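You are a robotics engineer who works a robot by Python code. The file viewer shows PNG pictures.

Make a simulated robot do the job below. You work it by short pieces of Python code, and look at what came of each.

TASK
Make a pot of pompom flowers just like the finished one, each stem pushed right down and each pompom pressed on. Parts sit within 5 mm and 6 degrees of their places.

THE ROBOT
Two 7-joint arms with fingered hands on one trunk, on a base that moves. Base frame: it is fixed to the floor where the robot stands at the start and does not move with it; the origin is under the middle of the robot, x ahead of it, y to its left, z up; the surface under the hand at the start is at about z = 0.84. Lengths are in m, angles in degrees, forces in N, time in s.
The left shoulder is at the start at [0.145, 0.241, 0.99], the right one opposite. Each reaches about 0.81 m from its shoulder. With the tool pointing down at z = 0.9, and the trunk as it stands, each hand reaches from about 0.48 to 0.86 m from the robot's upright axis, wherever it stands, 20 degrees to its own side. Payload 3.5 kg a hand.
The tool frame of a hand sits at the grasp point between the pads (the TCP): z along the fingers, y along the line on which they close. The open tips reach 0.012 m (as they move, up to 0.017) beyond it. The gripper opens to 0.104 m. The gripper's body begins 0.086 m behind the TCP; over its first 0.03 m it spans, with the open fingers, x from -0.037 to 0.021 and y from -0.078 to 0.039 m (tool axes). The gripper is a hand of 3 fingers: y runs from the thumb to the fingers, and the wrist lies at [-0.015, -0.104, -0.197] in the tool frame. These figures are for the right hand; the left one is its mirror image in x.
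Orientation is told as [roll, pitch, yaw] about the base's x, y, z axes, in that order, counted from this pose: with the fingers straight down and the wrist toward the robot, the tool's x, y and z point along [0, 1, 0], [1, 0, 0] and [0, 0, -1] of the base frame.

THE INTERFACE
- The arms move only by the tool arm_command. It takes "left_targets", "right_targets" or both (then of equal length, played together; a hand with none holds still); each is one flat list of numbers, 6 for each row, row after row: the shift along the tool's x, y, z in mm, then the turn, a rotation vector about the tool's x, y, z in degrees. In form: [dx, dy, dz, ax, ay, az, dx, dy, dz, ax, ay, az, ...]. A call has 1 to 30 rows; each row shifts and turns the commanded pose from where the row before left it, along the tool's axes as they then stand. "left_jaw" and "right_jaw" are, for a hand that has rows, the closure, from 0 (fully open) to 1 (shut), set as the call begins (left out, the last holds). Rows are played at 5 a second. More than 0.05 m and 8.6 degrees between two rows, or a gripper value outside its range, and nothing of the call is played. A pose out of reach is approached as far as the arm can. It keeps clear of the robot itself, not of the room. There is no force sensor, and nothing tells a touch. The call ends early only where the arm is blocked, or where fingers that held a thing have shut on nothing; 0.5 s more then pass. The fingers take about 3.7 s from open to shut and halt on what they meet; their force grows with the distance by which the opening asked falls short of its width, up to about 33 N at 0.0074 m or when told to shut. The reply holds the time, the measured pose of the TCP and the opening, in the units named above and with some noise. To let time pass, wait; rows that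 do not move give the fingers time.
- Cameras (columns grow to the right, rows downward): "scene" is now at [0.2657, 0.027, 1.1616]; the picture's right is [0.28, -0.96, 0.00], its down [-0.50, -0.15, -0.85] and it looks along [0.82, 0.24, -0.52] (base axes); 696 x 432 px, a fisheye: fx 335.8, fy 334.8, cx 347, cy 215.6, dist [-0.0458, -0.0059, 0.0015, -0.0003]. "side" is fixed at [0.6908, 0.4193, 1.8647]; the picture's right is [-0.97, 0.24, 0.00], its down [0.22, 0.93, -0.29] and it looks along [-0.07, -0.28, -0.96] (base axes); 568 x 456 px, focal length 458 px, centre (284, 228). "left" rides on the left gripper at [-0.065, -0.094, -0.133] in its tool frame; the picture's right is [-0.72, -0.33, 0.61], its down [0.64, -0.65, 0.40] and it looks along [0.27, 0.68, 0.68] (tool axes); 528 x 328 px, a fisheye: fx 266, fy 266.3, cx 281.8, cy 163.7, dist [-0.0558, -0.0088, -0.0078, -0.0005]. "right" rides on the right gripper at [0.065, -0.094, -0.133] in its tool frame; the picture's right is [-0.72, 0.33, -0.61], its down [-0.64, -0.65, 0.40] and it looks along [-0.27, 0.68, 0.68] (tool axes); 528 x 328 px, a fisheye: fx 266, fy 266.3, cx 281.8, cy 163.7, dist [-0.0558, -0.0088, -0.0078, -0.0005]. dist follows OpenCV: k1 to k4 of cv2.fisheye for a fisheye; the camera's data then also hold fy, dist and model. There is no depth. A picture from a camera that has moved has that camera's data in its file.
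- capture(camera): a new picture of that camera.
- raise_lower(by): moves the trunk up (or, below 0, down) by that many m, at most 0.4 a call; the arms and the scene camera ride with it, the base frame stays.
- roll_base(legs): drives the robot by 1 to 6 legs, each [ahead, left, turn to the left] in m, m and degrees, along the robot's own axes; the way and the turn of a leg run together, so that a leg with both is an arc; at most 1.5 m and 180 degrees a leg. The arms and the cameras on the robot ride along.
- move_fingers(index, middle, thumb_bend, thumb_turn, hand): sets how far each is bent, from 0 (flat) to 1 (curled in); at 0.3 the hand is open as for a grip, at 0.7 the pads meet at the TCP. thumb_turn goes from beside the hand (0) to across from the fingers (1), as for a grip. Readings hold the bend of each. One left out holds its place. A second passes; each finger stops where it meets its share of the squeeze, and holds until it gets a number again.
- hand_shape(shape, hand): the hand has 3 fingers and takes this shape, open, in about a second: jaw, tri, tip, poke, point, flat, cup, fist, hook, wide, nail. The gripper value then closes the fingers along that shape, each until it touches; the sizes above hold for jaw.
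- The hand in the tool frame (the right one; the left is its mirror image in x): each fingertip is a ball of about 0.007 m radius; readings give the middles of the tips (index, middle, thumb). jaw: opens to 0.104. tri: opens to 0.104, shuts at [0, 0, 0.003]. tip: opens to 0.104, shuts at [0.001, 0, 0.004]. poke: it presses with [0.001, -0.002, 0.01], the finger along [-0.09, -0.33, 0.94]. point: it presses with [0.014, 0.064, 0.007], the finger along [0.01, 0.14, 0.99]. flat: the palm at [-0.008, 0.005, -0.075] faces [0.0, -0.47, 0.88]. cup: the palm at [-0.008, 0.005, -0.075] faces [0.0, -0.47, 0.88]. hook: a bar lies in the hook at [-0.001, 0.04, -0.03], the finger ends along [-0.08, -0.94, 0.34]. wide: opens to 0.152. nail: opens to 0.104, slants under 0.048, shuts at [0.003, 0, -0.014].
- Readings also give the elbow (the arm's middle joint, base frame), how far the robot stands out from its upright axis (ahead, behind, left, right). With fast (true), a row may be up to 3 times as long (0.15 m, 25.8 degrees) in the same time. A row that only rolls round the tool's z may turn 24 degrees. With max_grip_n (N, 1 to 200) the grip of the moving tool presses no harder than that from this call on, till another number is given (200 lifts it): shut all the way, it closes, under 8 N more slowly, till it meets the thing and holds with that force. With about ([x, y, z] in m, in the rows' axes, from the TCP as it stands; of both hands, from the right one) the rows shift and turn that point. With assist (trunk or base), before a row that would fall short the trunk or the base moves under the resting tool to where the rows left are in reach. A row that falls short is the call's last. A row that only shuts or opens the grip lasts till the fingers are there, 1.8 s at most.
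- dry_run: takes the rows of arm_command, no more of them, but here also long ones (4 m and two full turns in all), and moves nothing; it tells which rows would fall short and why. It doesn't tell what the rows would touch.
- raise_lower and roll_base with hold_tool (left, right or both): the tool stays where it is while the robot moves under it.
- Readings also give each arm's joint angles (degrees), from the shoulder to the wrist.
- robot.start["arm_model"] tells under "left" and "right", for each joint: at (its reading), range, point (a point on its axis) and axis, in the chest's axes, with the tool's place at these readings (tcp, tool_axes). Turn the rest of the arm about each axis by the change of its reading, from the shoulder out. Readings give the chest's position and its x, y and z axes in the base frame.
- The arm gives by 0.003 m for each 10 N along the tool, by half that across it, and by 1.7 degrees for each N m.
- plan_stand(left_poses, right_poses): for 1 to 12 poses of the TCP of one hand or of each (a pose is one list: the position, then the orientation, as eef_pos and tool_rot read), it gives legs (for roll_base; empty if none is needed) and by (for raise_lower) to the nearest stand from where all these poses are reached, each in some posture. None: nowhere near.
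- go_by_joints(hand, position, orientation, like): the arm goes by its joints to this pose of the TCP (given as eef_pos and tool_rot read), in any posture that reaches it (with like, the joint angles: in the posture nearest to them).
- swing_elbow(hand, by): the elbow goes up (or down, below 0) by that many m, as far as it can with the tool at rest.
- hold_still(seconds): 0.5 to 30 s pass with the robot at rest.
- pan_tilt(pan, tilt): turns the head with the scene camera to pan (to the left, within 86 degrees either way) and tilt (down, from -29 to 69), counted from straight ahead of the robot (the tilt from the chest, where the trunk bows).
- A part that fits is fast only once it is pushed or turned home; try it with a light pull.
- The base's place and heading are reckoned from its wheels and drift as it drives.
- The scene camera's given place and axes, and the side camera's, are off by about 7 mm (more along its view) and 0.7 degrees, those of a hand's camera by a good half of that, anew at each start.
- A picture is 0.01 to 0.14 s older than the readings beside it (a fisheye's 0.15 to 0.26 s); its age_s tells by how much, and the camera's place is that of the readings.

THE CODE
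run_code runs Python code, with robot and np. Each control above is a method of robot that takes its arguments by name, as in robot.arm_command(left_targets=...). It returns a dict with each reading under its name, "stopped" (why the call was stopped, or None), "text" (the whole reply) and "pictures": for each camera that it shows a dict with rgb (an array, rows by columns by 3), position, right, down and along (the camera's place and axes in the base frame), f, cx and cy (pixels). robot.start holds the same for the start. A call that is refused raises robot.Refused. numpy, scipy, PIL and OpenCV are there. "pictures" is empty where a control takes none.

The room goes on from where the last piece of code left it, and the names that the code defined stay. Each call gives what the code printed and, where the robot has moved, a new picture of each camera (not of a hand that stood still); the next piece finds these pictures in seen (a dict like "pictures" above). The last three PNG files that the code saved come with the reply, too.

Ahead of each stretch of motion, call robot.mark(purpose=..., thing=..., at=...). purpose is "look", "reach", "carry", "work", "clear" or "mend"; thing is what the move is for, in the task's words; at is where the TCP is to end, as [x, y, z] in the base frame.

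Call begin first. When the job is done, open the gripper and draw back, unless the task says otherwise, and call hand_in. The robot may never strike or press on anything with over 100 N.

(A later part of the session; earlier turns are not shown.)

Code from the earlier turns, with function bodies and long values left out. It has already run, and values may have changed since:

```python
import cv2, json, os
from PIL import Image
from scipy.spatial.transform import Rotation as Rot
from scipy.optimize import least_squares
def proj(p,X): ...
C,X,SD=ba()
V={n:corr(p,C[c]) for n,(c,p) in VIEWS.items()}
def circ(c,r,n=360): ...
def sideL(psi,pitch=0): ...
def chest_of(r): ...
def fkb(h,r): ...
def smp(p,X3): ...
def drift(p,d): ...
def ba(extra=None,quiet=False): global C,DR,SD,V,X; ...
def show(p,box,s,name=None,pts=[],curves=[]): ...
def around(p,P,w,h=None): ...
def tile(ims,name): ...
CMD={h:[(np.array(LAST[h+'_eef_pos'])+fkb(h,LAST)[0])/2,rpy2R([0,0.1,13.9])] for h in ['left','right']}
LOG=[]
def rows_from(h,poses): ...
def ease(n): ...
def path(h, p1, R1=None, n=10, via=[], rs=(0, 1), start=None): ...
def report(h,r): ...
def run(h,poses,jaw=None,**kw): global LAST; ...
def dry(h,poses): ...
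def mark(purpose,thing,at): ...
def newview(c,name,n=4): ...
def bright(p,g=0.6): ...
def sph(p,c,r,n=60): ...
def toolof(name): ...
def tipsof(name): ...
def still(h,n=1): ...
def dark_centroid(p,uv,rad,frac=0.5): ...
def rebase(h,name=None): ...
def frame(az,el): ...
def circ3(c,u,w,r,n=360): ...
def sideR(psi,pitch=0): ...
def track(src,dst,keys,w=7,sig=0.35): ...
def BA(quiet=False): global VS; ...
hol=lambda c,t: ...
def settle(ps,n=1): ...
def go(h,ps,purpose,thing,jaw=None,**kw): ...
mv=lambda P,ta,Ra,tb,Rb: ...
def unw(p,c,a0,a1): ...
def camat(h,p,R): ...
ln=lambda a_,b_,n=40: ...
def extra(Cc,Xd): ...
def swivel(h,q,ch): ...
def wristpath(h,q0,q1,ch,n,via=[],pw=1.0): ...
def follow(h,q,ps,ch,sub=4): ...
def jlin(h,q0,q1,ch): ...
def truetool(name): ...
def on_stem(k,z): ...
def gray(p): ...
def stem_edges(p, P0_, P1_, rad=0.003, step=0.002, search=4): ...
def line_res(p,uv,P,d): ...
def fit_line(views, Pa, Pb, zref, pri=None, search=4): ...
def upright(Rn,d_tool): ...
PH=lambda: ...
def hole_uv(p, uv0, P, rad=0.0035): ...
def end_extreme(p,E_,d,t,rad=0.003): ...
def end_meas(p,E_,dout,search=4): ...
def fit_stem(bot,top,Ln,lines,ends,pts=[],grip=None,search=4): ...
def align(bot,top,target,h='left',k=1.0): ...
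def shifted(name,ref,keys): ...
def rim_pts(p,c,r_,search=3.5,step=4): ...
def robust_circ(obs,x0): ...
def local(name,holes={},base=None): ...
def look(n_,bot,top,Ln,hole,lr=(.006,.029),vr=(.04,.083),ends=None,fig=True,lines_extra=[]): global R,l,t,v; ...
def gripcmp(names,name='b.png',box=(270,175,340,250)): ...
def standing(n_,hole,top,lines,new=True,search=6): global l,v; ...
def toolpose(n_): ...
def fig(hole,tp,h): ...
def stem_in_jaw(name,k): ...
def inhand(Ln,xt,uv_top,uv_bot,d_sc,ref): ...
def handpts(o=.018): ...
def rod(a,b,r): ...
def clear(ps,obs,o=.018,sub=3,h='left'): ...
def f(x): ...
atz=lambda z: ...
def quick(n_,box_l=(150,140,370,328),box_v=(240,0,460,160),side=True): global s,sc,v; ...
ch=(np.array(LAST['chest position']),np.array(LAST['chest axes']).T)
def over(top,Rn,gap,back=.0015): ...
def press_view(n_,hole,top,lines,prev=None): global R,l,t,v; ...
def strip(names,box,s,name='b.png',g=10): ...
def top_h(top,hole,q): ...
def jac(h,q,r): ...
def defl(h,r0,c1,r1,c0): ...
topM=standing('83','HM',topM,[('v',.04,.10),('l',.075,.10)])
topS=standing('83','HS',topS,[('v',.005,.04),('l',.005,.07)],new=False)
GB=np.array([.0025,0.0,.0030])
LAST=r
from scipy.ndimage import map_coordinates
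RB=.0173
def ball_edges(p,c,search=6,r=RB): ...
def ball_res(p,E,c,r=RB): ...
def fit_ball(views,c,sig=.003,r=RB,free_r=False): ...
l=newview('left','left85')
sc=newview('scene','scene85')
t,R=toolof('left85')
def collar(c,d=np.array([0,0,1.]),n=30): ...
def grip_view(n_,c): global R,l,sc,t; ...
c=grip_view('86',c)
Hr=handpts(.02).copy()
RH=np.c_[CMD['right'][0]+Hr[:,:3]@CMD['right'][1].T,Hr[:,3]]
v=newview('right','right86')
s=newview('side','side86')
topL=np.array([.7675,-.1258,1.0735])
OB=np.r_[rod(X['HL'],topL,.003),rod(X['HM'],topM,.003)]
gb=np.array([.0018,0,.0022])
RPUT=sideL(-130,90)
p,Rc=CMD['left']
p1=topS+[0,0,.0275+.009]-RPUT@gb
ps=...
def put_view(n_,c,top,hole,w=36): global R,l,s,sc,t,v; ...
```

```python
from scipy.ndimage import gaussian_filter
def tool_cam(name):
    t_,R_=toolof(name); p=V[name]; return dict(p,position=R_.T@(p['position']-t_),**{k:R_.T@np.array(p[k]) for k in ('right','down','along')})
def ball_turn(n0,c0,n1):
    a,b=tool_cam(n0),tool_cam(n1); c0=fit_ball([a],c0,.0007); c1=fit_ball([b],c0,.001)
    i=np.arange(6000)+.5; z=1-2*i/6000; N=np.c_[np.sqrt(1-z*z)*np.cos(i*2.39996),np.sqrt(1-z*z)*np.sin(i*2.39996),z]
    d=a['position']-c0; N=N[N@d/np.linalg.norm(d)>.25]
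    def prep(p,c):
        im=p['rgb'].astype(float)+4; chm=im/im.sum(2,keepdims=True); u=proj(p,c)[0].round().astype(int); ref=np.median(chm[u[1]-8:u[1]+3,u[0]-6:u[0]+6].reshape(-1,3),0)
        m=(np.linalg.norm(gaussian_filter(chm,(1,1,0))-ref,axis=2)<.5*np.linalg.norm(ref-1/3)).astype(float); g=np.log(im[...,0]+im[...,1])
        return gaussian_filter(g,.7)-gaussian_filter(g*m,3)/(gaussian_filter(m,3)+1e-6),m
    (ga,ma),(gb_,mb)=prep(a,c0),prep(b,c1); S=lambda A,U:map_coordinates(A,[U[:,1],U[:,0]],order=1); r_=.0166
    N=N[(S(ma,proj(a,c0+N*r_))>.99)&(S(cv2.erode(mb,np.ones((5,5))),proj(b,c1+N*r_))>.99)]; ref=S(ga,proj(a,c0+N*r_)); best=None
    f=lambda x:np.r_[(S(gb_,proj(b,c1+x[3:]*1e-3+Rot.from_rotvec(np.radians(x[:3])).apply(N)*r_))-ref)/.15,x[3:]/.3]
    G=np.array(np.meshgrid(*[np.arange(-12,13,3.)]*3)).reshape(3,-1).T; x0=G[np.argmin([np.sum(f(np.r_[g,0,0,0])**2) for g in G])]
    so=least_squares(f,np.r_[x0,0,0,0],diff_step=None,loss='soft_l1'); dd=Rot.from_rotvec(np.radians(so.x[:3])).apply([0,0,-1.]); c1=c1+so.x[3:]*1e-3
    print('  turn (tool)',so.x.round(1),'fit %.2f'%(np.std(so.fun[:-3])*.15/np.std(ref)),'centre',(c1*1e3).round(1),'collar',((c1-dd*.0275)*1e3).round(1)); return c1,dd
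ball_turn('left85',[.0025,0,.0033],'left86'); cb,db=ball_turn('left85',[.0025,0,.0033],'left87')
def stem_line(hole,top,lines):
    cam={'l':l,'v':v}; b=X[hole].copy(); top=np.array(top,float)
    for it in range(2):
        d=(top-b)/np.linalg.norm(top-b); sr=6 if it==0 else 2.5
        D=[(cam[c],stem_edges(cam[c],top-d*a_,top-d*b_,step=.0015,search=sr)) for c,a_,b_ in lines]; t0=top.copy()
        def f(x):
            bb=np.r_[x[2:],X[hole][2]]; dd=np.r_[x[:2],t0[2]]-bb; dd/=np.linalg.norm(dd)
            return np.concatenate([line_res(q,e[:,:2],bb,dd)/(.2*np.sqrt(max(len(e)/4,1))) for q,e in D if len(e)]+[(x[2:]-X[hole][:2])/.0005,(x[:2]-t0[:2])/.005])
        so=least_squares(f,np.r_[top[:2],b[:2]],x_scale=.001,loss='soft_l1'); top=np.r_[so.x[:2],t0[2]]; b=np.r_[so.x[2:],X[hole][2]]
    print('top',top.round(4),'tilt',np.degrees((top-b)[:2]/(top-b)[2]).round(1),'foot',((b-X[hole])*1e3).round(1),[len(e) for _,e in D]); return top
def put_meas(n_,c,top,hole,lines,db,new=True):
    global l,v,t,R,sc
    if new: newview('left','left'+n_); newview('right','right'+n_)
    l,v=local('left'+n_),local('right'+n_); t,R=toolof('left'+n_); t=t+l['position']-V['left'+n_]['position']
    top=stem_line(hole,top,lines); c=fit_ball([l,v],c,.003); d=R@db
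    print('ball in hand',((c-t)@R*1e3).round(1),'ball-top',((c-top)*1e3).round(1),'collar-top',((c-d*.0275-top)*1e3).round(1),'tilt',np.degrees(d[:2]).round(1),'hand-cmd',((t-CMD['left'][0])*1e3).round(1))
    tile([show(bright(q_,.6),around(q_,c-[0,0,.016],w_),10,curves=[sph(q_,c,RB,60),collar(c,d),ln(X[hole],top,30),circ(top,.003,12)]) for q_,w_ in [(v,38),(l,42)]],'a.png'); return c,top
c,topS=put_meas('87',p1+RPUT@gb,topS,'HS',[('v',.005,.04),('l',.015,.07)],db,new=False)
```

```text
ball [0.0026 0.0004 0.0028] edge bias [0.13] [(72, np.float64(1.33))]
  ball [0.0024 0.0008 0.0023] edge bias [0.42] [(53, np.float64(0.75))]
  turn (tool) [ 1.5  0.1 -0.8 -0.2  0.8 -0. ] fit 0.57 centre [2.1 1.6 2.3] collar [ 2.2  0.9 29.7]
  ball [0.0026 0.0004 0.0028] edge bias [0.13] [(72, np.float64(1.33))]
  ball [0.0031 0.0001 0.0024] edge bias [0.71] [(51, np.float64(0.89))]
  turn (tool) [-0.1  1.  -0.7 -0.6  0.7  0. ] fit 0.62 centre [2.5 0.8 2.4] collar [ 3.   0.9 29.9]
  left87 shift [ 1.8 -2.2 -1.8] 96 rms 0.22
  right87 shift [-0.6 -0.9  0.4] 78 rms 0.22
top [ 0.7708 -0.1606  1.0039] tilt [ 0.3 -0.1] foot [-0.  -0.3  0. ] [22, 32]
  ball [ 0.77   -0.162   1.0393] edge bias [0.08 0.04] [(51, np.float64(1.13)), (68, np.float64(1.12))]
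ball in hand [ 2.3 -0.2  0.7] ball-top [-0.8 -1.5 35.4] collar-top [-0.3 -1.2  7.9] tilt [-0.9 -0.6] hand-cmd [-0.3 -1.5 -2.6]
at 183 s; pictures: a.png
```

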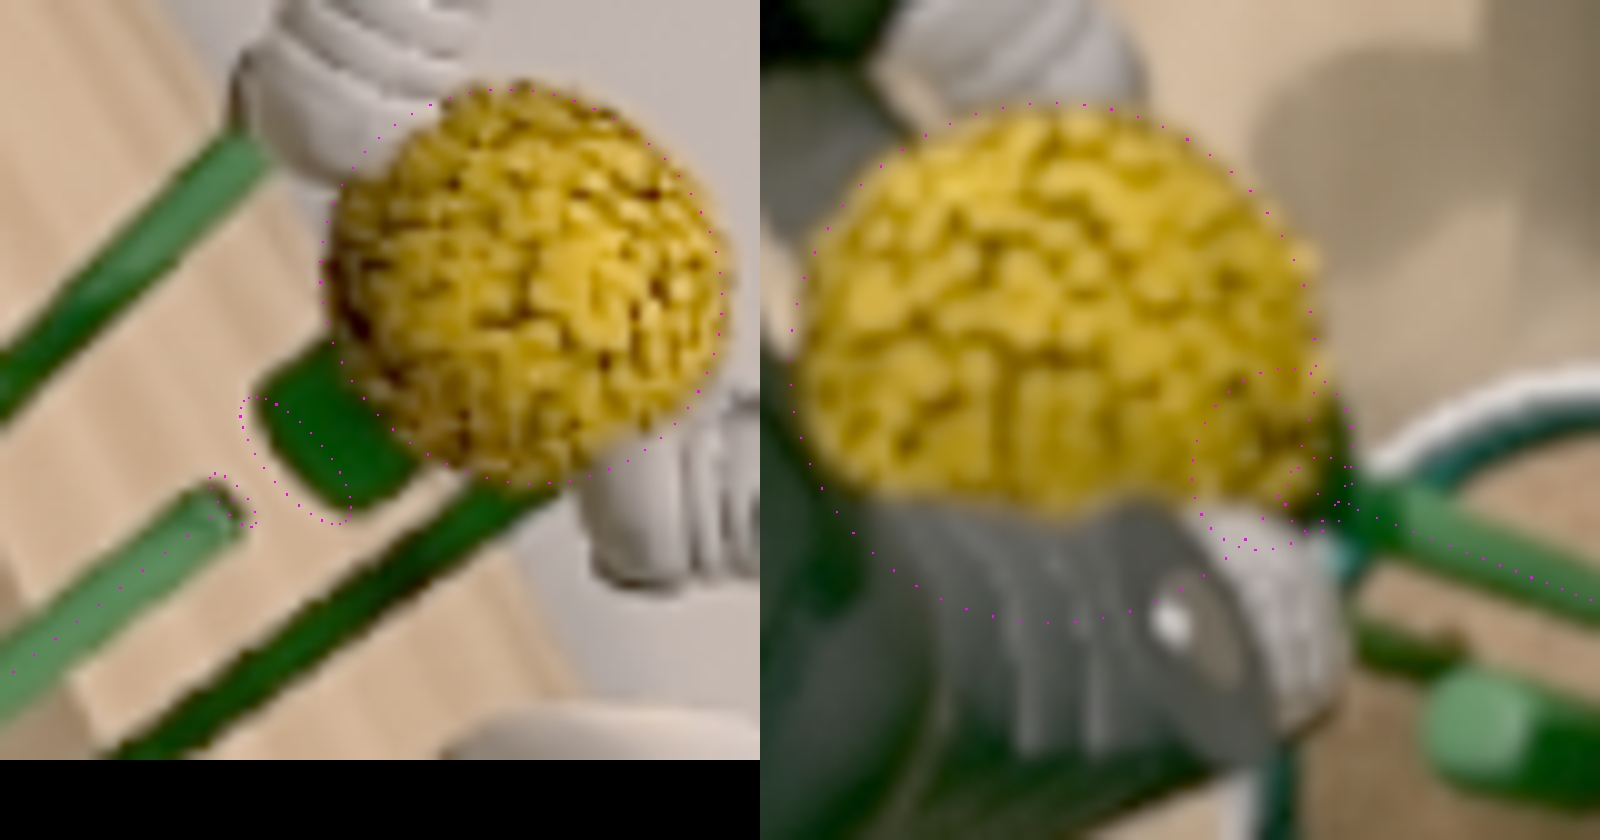

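```python
CL=.026
def collar(c,d=np.array([0,0,1.]),n=30):
    d=np.array(d)/np.linalg.norm(d); a=np.cross(d,[1,0,0]); a/=np.linalg.norm(a); b=np.cross(d,a); th=np.linspace(0,2*np.pi,n)[:,None]
    return np.array(c)-d*CL+.0066*(np.cos(th)*a+np.sin(th)*b)
p,Rc=CMD['left']; dlt=np.array([.0003,.0012,-.007])
r=go('left',settle(path('left',p+dlt,Rc,3,via=[p+dlt*[1,1,.3]]),1),'carry','yellow pompom')
c,topS=put_meas('88',c+dlt,topS,'HS',[('v',.005,.04),('l',.015,.07)],db)
cb,db2=ball_turn('left85',[.0025,0,.0033],'left88')
```

```text
t 183.8 left stopped=None cmd [ 0.7693 -0.1612  1.0356] | eef-cmd [ 0.5  0.9 -0.5] fk-cmd [1.4 0.5 1.4]
   rot err [-0.05 -0.22  0.  ] open 0.0256 q [78.4, -0.7, -63.9, 85.7, 53.5, -78.8, 22.0] elbow [0.5592, 0.1408, 1.1349] chest [0.31, -0.1398, 1.2185]
   tips [[-0.0066, 0.0205, 0.0047], [0.0111, 0.0201, 0.0046], [0.0004, -0.0216, 0.0028]]
left88 cam-cmd [-0.7 -0.   0.2]
right88 cam-cmd [0.7 1.6 0.1]
  left88 shift [ 0.1 -1.2 -2.7] 92 rms 0.13
  right88 shift [-0.7 -0.6  0.6] 67 rms 0.13
top [ 0.771  -0.1604  1.0039] tilt [0.4 0. ] foot [-0.  -0.3  0. ] [21, 31]
  ball [ 0.7705 -0.1608  1.0335] edge bias [ 0.03 -0.  ] [(51, np.float64(1.19)), (70, np.float64(1.23))]
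ball in hand [ 2.1 -0.4  0.2] ball-top [-0.5 -0.4 29.6] collar-top [ 0.  -0.1  2.1] tilt [-1.1 -0.6] hand-cmd [ 0.2 -1.5 -1.8]
  ball [0.0026 0.0004 0.0028] edge bias [0.13] [(72, np.float64(1.33))]
  ball [0.0031 0.0001 0.0023] edge bias [0.75] [(51, np.float64(0.89))]
  turn (tool) [-0.2  1.  -0.7 -0.6  0.7  0. ] fit 0.63 centre [2.6 0.8 2.4] collar [ 3.1  0.9 29.9]
at 184 s; pictures: scene, left, side, a.png
```

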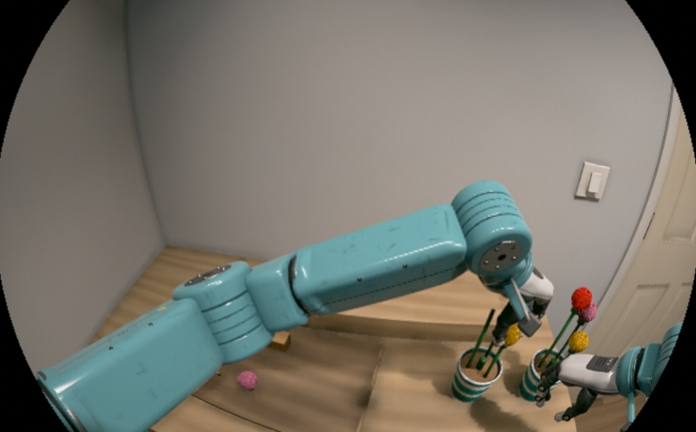

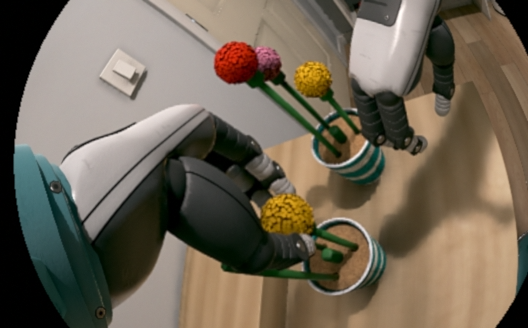

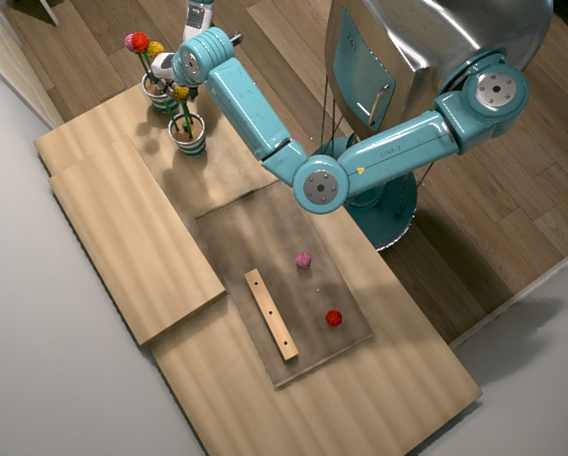

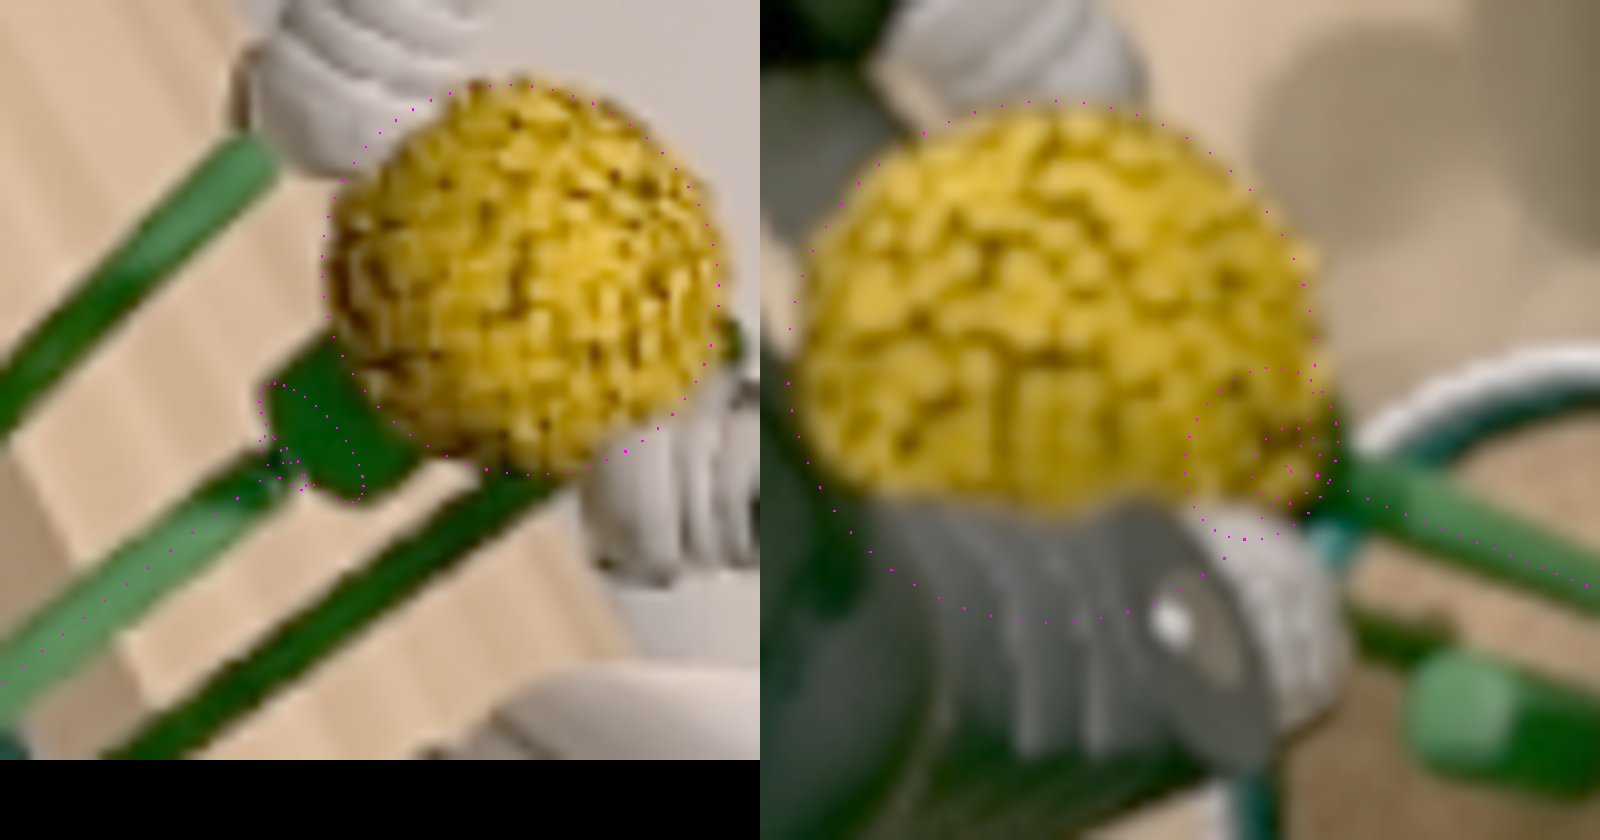

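```python
p,Rc=CMD['left']; dlt=np.array([0,0,-.0075])
r=go('left',settle(path('left',p+dlt,Rc,4),1),'carry','yellow pompom')
c,topS=put_meas('89',c+dlt,topS,'HS',[('v',.012,.04),('l',.02,.07)],db)
cb,db2=ball_turn('left85',[.0025,0,.0033],'left89')
```

```text
t 184.9 left stopped=None cmd [ 0.7693 -0.1612  1.0281] | eef-cmd [ 1.4  0.9 -0.6] fk-cmd [1.3 0.7 0.6]
   rot err [-0.05 -0.22  0.  ] open 0.0256 q [77.5, -0.5, -64.4, 85.8, 52.8, -78.1, 21.9] elbow [0.5589, 0.1395, 1.1285] chest [0.3099, -0.1397, 1.2185]
   tips [[-0.0066, 0.0205, 0.0047], [0.0111, 0.0201, 0.0046], [0.0004, -0.0216, 0.0028]]
left89 cam-cmd [-1.9 -0.1 -0.3]
right89 cam-cmd [0.7 1.7 0.1]
  left89 shift [ 1.7 -1.3 -3.8] 93 rms 0.28
  right89 shift [-0.6 -0.7  0.4] 70 rms 0.24
top [ 0.7722 -0.1603  1.0039] tilt [1.2 0. ] foot [ 0.1 -0.2  0. ] [16, 29]
  ball [ 0.7706 -0.161   1.0249] edge bias [-0.09 -0.01] [(51, np.float64(1.24)), (70, np.float64(1.36))]
ball in hand [ 1.9 -0.5 -0.2] ball-top [-1.5 -0.7 21. ] collar-top [-1.  -0.3 -6.5] tilt [-1.  -0.7] hand-cmd [ 0.5 -1.5 -3.4]
  ball [0.0026 0.0004 0.0028] edge bias [0.13] [(72, np.float64(1.33))]
  ball [0.0031 0.0001 0.0023] edge bias [0.73] [(51, np.float64(0.95))]
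  turn (tool) [-0.4  0.6 -0.3 -0.6  0.8  0.2] fit 0.65 centre [2.5 0.9 2.5] collar [ 2.8  1.1 30. ]
at 185 s; pictures: scene, left, side, a.png
```

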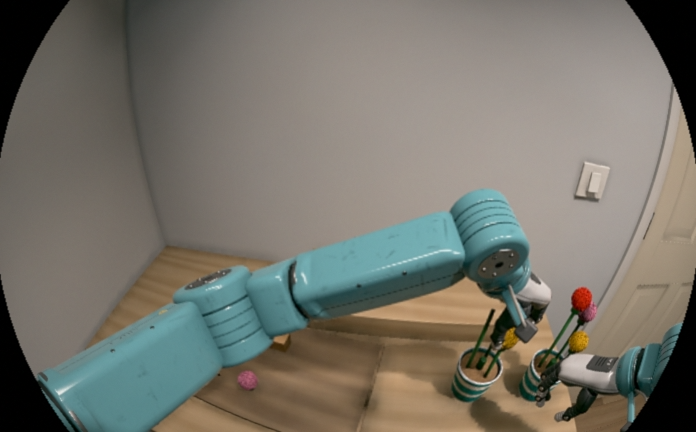

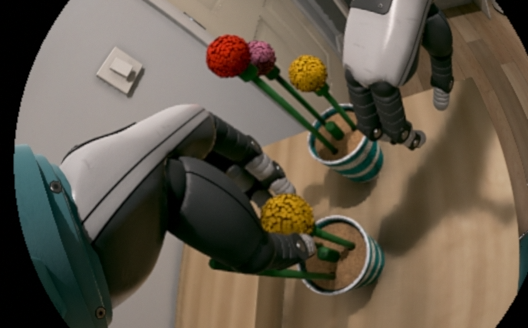

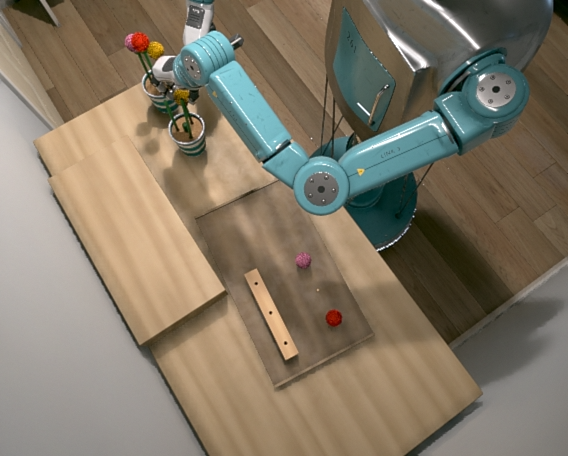

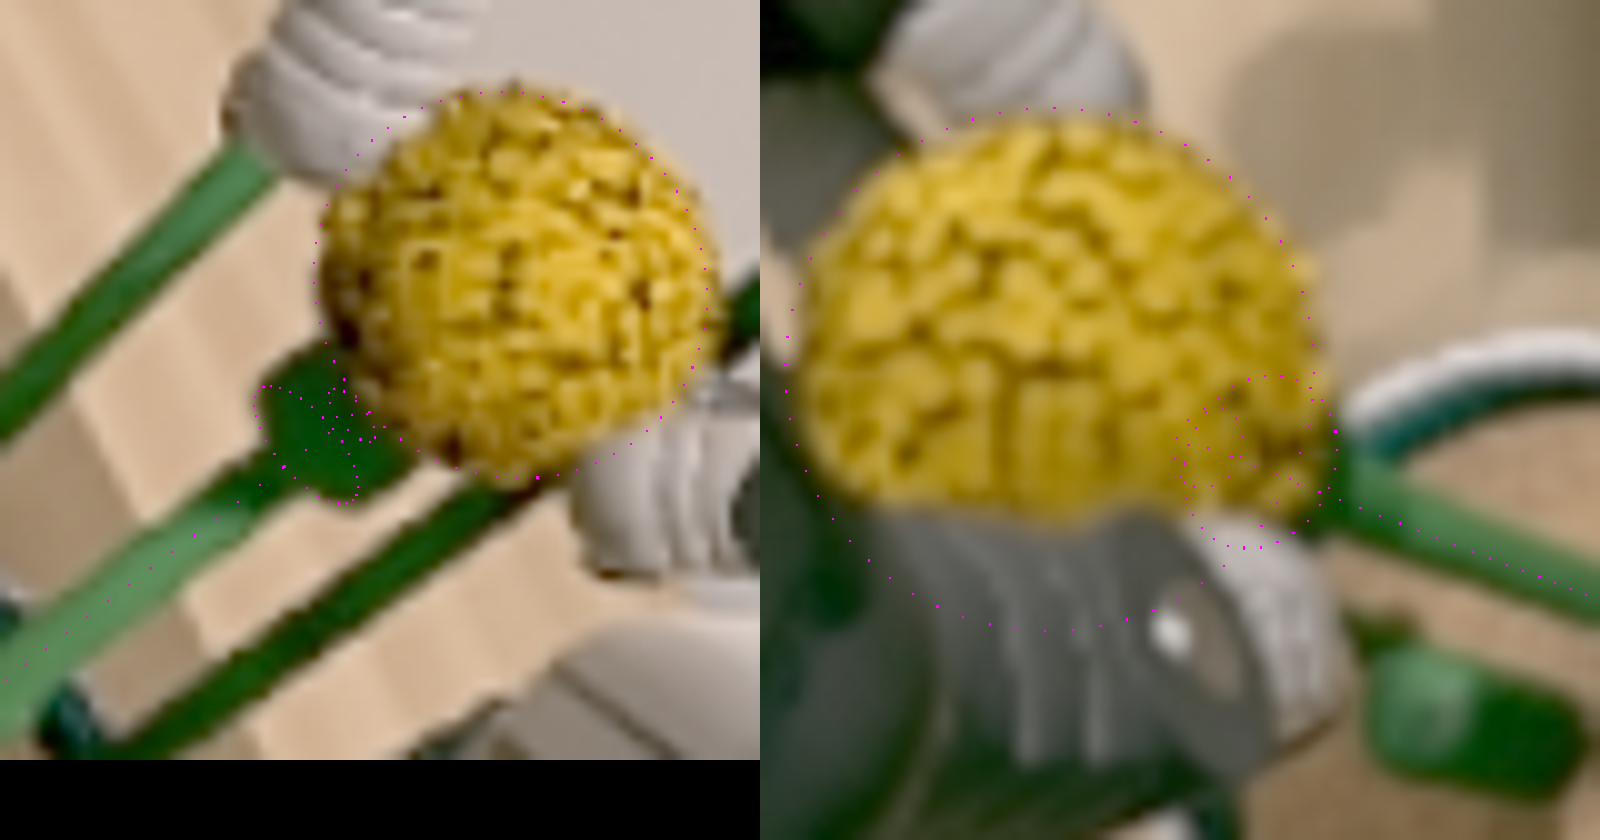

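```python
p,Rc=CMD['left']; dlt=np.array([-.0013,0,-.0068])
r=go('left',settle(path('left',p+dlt,Rc,4,via=[p+dlt*[1,1,.3]]),1),'work','yellow pompom',jaw=1.0,max_grip_n=7.5)
c,topS=put_meas('90',c+dlt*[1,1,.6],topS,'HS',[('v',.016,.04),('l',.025,.07)],db)
cb,db2=ball_turn('left85',[.0025,0,.0033],'left90')
```

```text
t 186.0 left stopped=None cmd [ 0.768  -0.1612  1.0213] | eef-cmd [1.1 0.3 0.3] fk-cmd [2.  1.5 0.9]
   rot err [-0.18 -0.37  0.  ] open 0.0272 q [76.7, -0.1, -64.8, 86.2, 52.2, -77.5, 22.0] elbow [0.5547, 0.1411, 1.1246] chest [0.3097, -0.1398, 1.2186]
   tips [[-0.0066, 0.0205, 0.0047], [0.0111, 0.0201, 0.0046], [0.0004, -0.0216, 0.0028]]
left90 cam-cmd [-2.2  1.8 -0.4]
right90 cam-cmd [0.5 1.6 0.1]
  left90 shift [ 2.2 -2.3 -2. ] 92 rms 0.31
  right90 shift [-0.4 -0.4  0.3] 65 rms 0.24
top [ 0.7702 -0.1599  1.0039] tilt [-0.   0.3] foot [-0.1 -0.2  0. ] [15, 29]
  ball [ 0.7703 -0.1608  1.0196] edge bias [0.32 0.09] [(50, np.float64(1.04)), (72, np.float64(1.29))]
ball in hand [2.  0.3 0.1] ball-top [ 0.1 -0.8 15.7] collar-top [  0.6  -0.6 -11.8] tilt [-1.1 -0.5] hand-cmd [ 0.9 -0.9 -1.6]
  ball [0.0026 0.0004 0.0028] edge bias [0.13] [(72, np.float64(1.33))]
  ball [0.0028 0.0007 0.0017] edge bias [0.81] [(50, np.float64(0.96))]
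  turn (tool) [ 1.1  0.7 -0.8 -0.3  1.   0.1] fit 0.78 centre [2.5 1.7 1.9] collar [ 2.9  1.2 29.3]
at 186 s; pictures: scene, left, side, a.png
```

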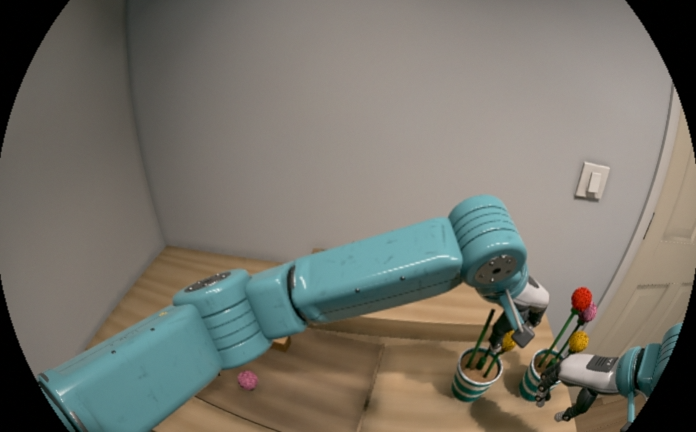

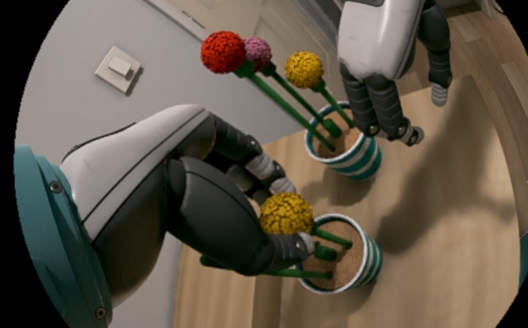

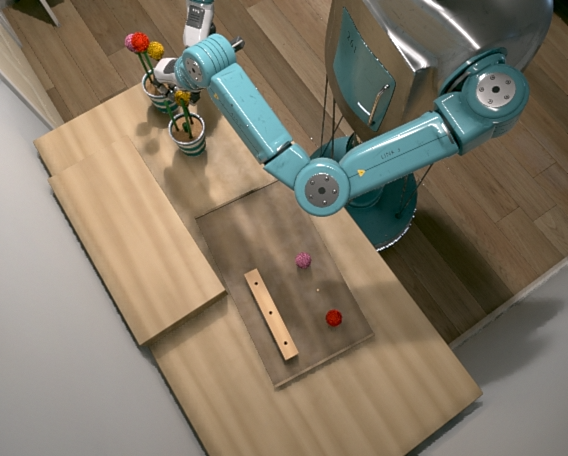

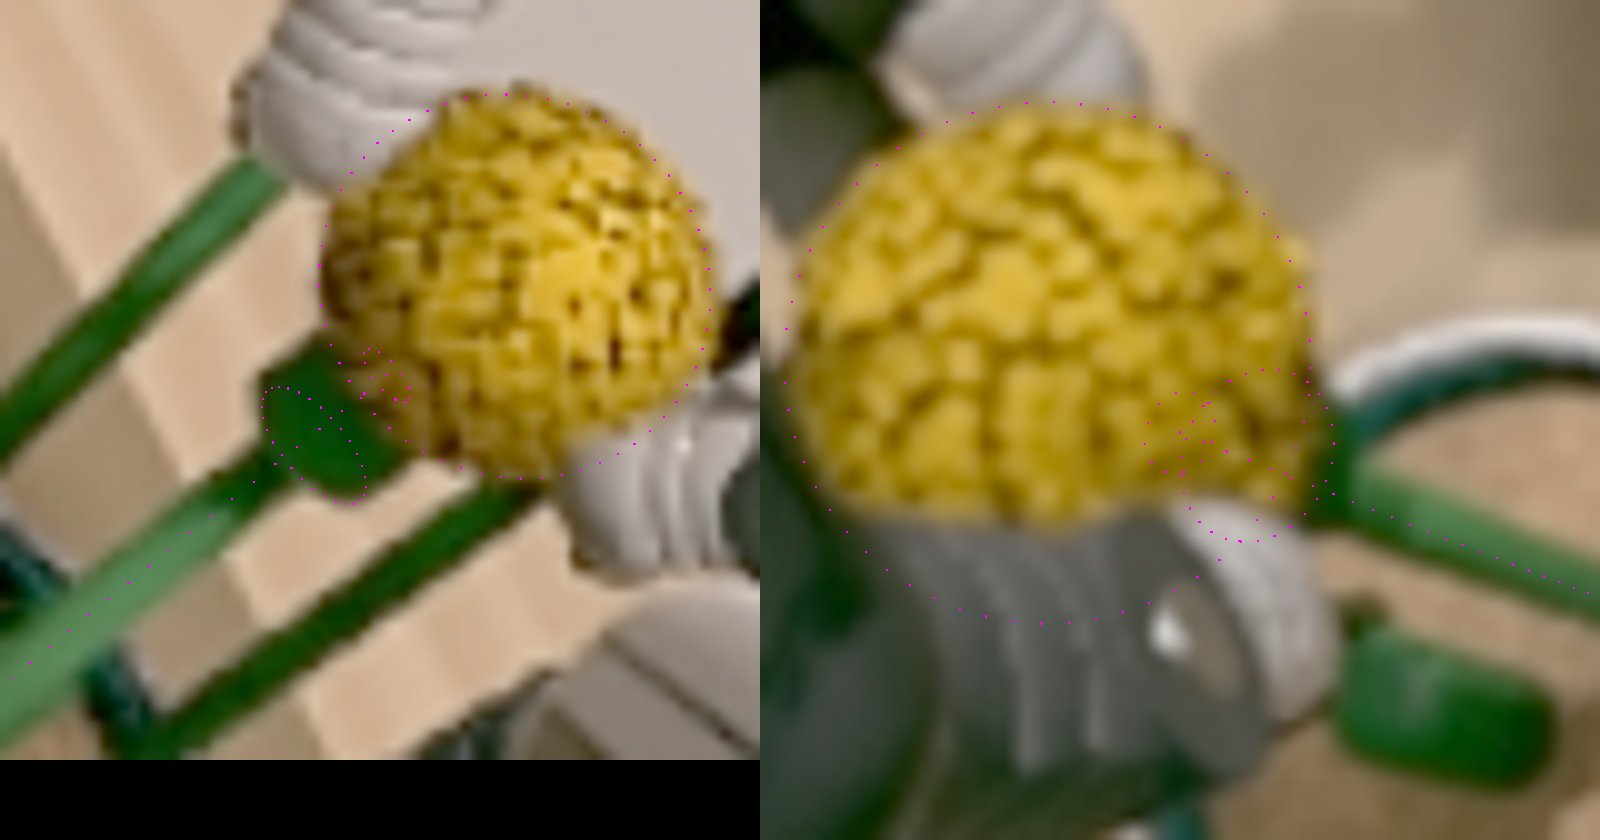

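```python
p,Rc=CMD['left']; dlt=np.array([0,0,-.004])
r=go('left',settle(path('left',p+dlt,Rc,3),1),'work','yellow pompom',jaw=1.0,max_grip_n=11)
c,topS=put_meas('91',c,topS,'HS',[('v',.016,.04),('l',.025,.07)],db)
cb,db2=ball_turn('left85',[.0025,0,.0033],'left91'); defl('left',LOG[-3][2],LOG[-1][1],LOG[-1][2],LOG[-3][1])
strip(['right89','right90','right91'],(315,35,385,105),8)
```

```text
t 187.0 left stopped=None cmd [ 0.768  -0.1612  1.0173] | eef-cmd [-0.4 -0.4  3.6] fk-cmd [1.7 0.4 4.4]
   rot err [-0.31 -0.52  0.  ] open 0.025 q [76.6, -0.2, -64.9, 86.2, 52.0, -77.3, 22.0] elbow [0.5513, 0.139, 1.1204] chest [0.3093, -0.1397, 1.2186]
   tips [[-0.0066, 0.0205, 0.0047], [0.0111, 0.0201, 0.0046], [0.0003, -0.0205, 0.0026]]
left91 cam-cmd [-0.7  0.8  2.5]
right91 cam-cmd [0.2 1.7 0.2]
  left91 shift [ 0.7 -1.9 -2.1] 90 rms 0.29
  right91 shift [-0.5 -0.7  0.4] 66 rms 0.22
top [ 0.7709 -0.161   1.0039] tilt [ 0.4 -0.3] foot [-0.1 -0.3  0. ] [14, 27]
  ball [ 0.7705 -0.1617  1.0188] edge bias [ 0.25 -0.03] [(50, np.float64(1.23)), (70, np.float64(1.34))]
ball in hand [ 1.9  0.3 -0.2] ball-top [-0.4 -0.7 14.9] collar-top [  0.2  -0.5 -12.6] tilt [-1.2 -0.4] hand-cmd [ 1.1 -1.7  1.3]
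  ball [0.0026 0.0004 0.0028] edge bias [0.13] [(72, np.float64(1.33))]
  ball [0.0027 0.001  0.0015] edge bias [0.72] [(50, np.float64(1.18))]
  turn (tool) [-2.4  2.7 -1.1  0.1  1.7 -0.1] fit 0.76 centre [2.7 2.7 1.5] collar [ 4.1  3.8 28.9]
left 187.0 dq [ 0.28 -0.09  0.25 -0.06  0.08 -0.08 -0.07] 
   torque per 10N [ 4.22 -1.22  3.47  1.61 -0.26  1.02  0.09] fk-cmd [1.7 0.4 4.4] chest d [-0.6  0.   0.1] chest rot [ 0.   -0.03 -0.  ]
at 187 s; pictures: scene, side, a.png, b.png
```

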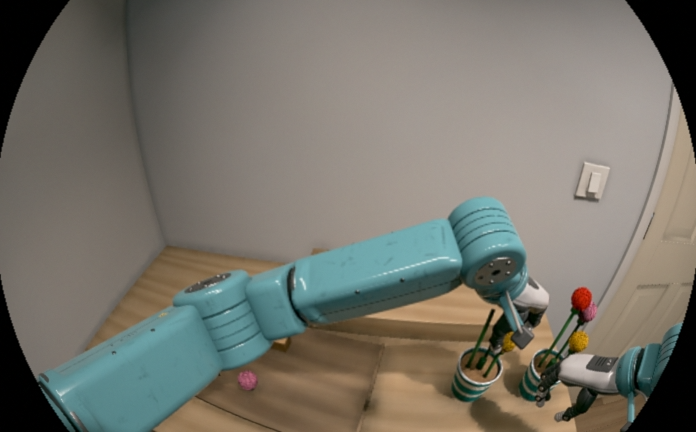

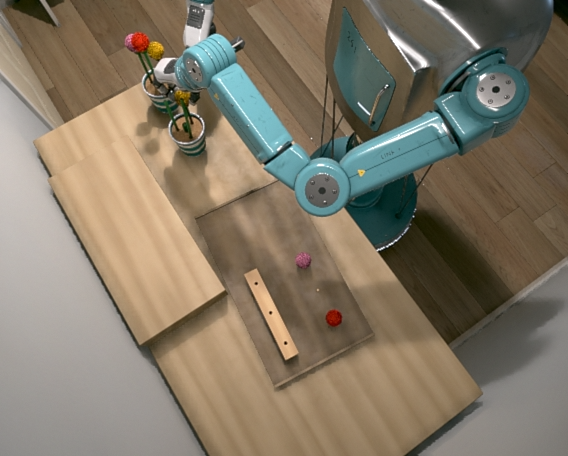

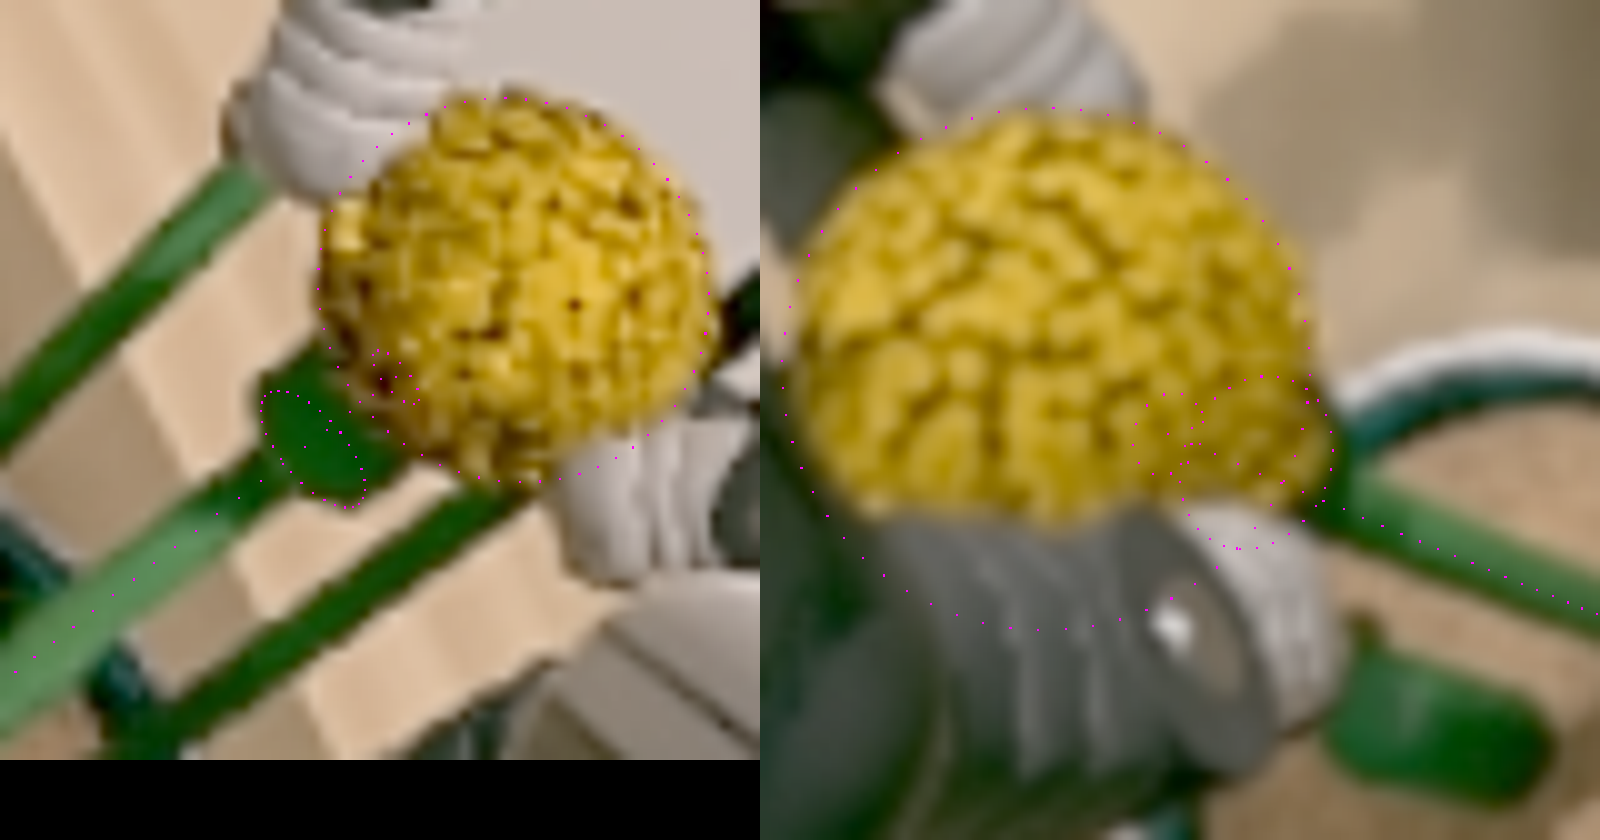

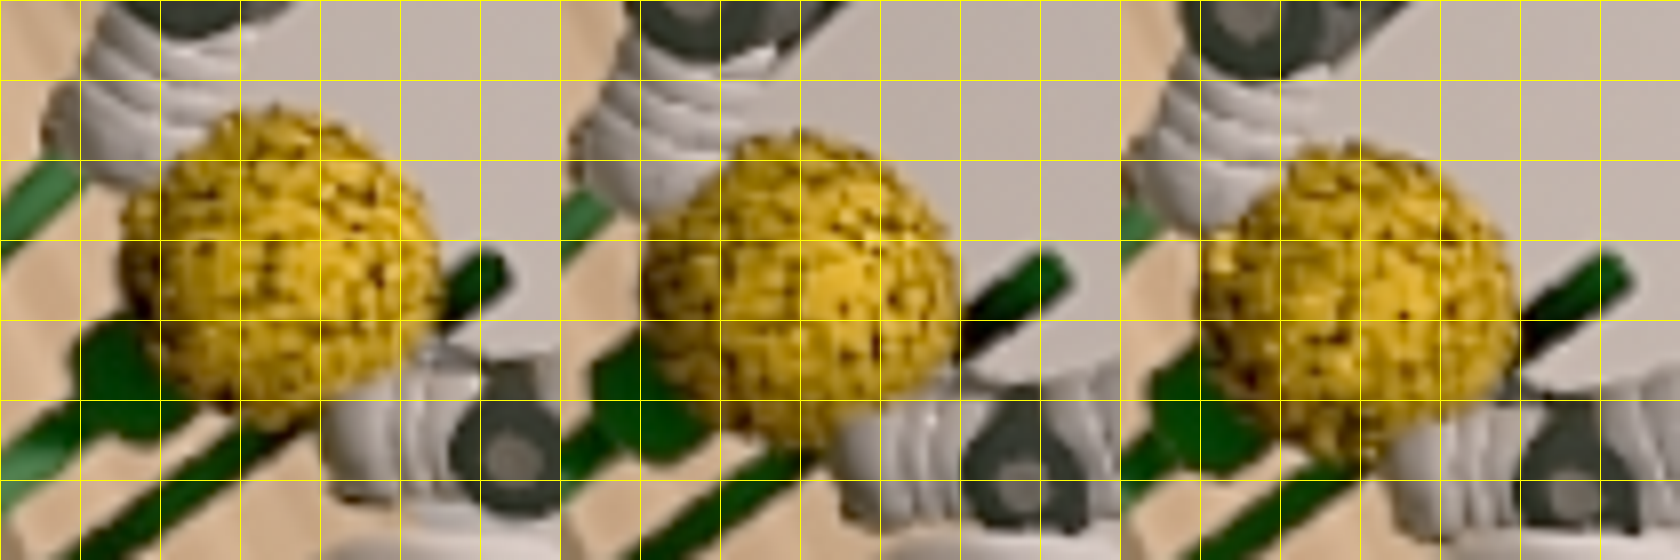

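```python
p,Rc=CMD['left']; p_seat=p.copy(); dlt=np.array([0,0,.0195])
r=go('left',settle(path('left',p+dlt,Rc,5),1),'work','yellow pompom',jaw=1.0,max_grip_n=6)
c,topS=put_meas('92',c+[0,0,.016],topS,'HS',[('v',.008,.04),('l',.02,.07)],db)
cb,db2=ball_turn('left85',[.0025,0,.0033],'left92')
strip(['right88','right91','right92'],(240,35,385,165),4,g=200)
```

```text
t 188.4 left stopped=None cmd [ 0.768  -0.1612  1.0368] | eef-cmd [ 0.5  0.  -1.3] fk-cmd [ 1.   0.4 -0.7]
   rot err [-0.05 -0.22  0.  ] open 0.0256 q [78.1, -0.7, -63.8, 86.1, 53.2, -79.1, 22.2] elbow [0.5575, 0.1372, 1.1315] chest [0.3099, -0.1397, 1.2185]
   tips [[-0.0066, 0.0205, 0.0047], [0.0111, 0.0201, 0.0046], [-0.0003, -0.0225, 0.0029]]
left92 cam-cmd [-1.7 -1.  -1.2]
right92 cam-cmd [0.7 1.7 0.1]
  left92 shift [ 1.6 -1.  -3.9] 86 rms 0.12
  right92 shift [-0.8 -0.9  0.9] 69 rms 0.18
top [ 0.7695 -0.1608  1.0039] tilt [-0.4 -1. ] foot [-0.3  0.9  0. ] [20, 32]
  ball [ 0.7694 -0.1619  1.032 ] edge bias [-0.    0.15] [(51, np.float64(1.1)), (72, np.float64(1.28))]
ball in hand [ 1.8 -0.1  0.1] ball-top [-0.2 -1.2 28.1] collar-top [ 0.3 -0.9  0.6] tilt [-0.9 -0.6] hand-cmd [ 0.4 -2.1 -4.7]
  ball [0.0026 0.0004 0.0028] edge bias [0.13] [(72, np.float64(1.33))]
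  ball [0.0028 0.0004 0.0023] edge bias [0.82] [(51, np.float64(0.94))]
  turn (tool) [-0.1  1.4 -1.2 -0.5  1.2 -0. ] fit 0.69 centre [2.3 1.6 2.3] collar [ 3.   1.6 29.8]
at 188 s; pictures: scene, left, side, a.png, b.png
```

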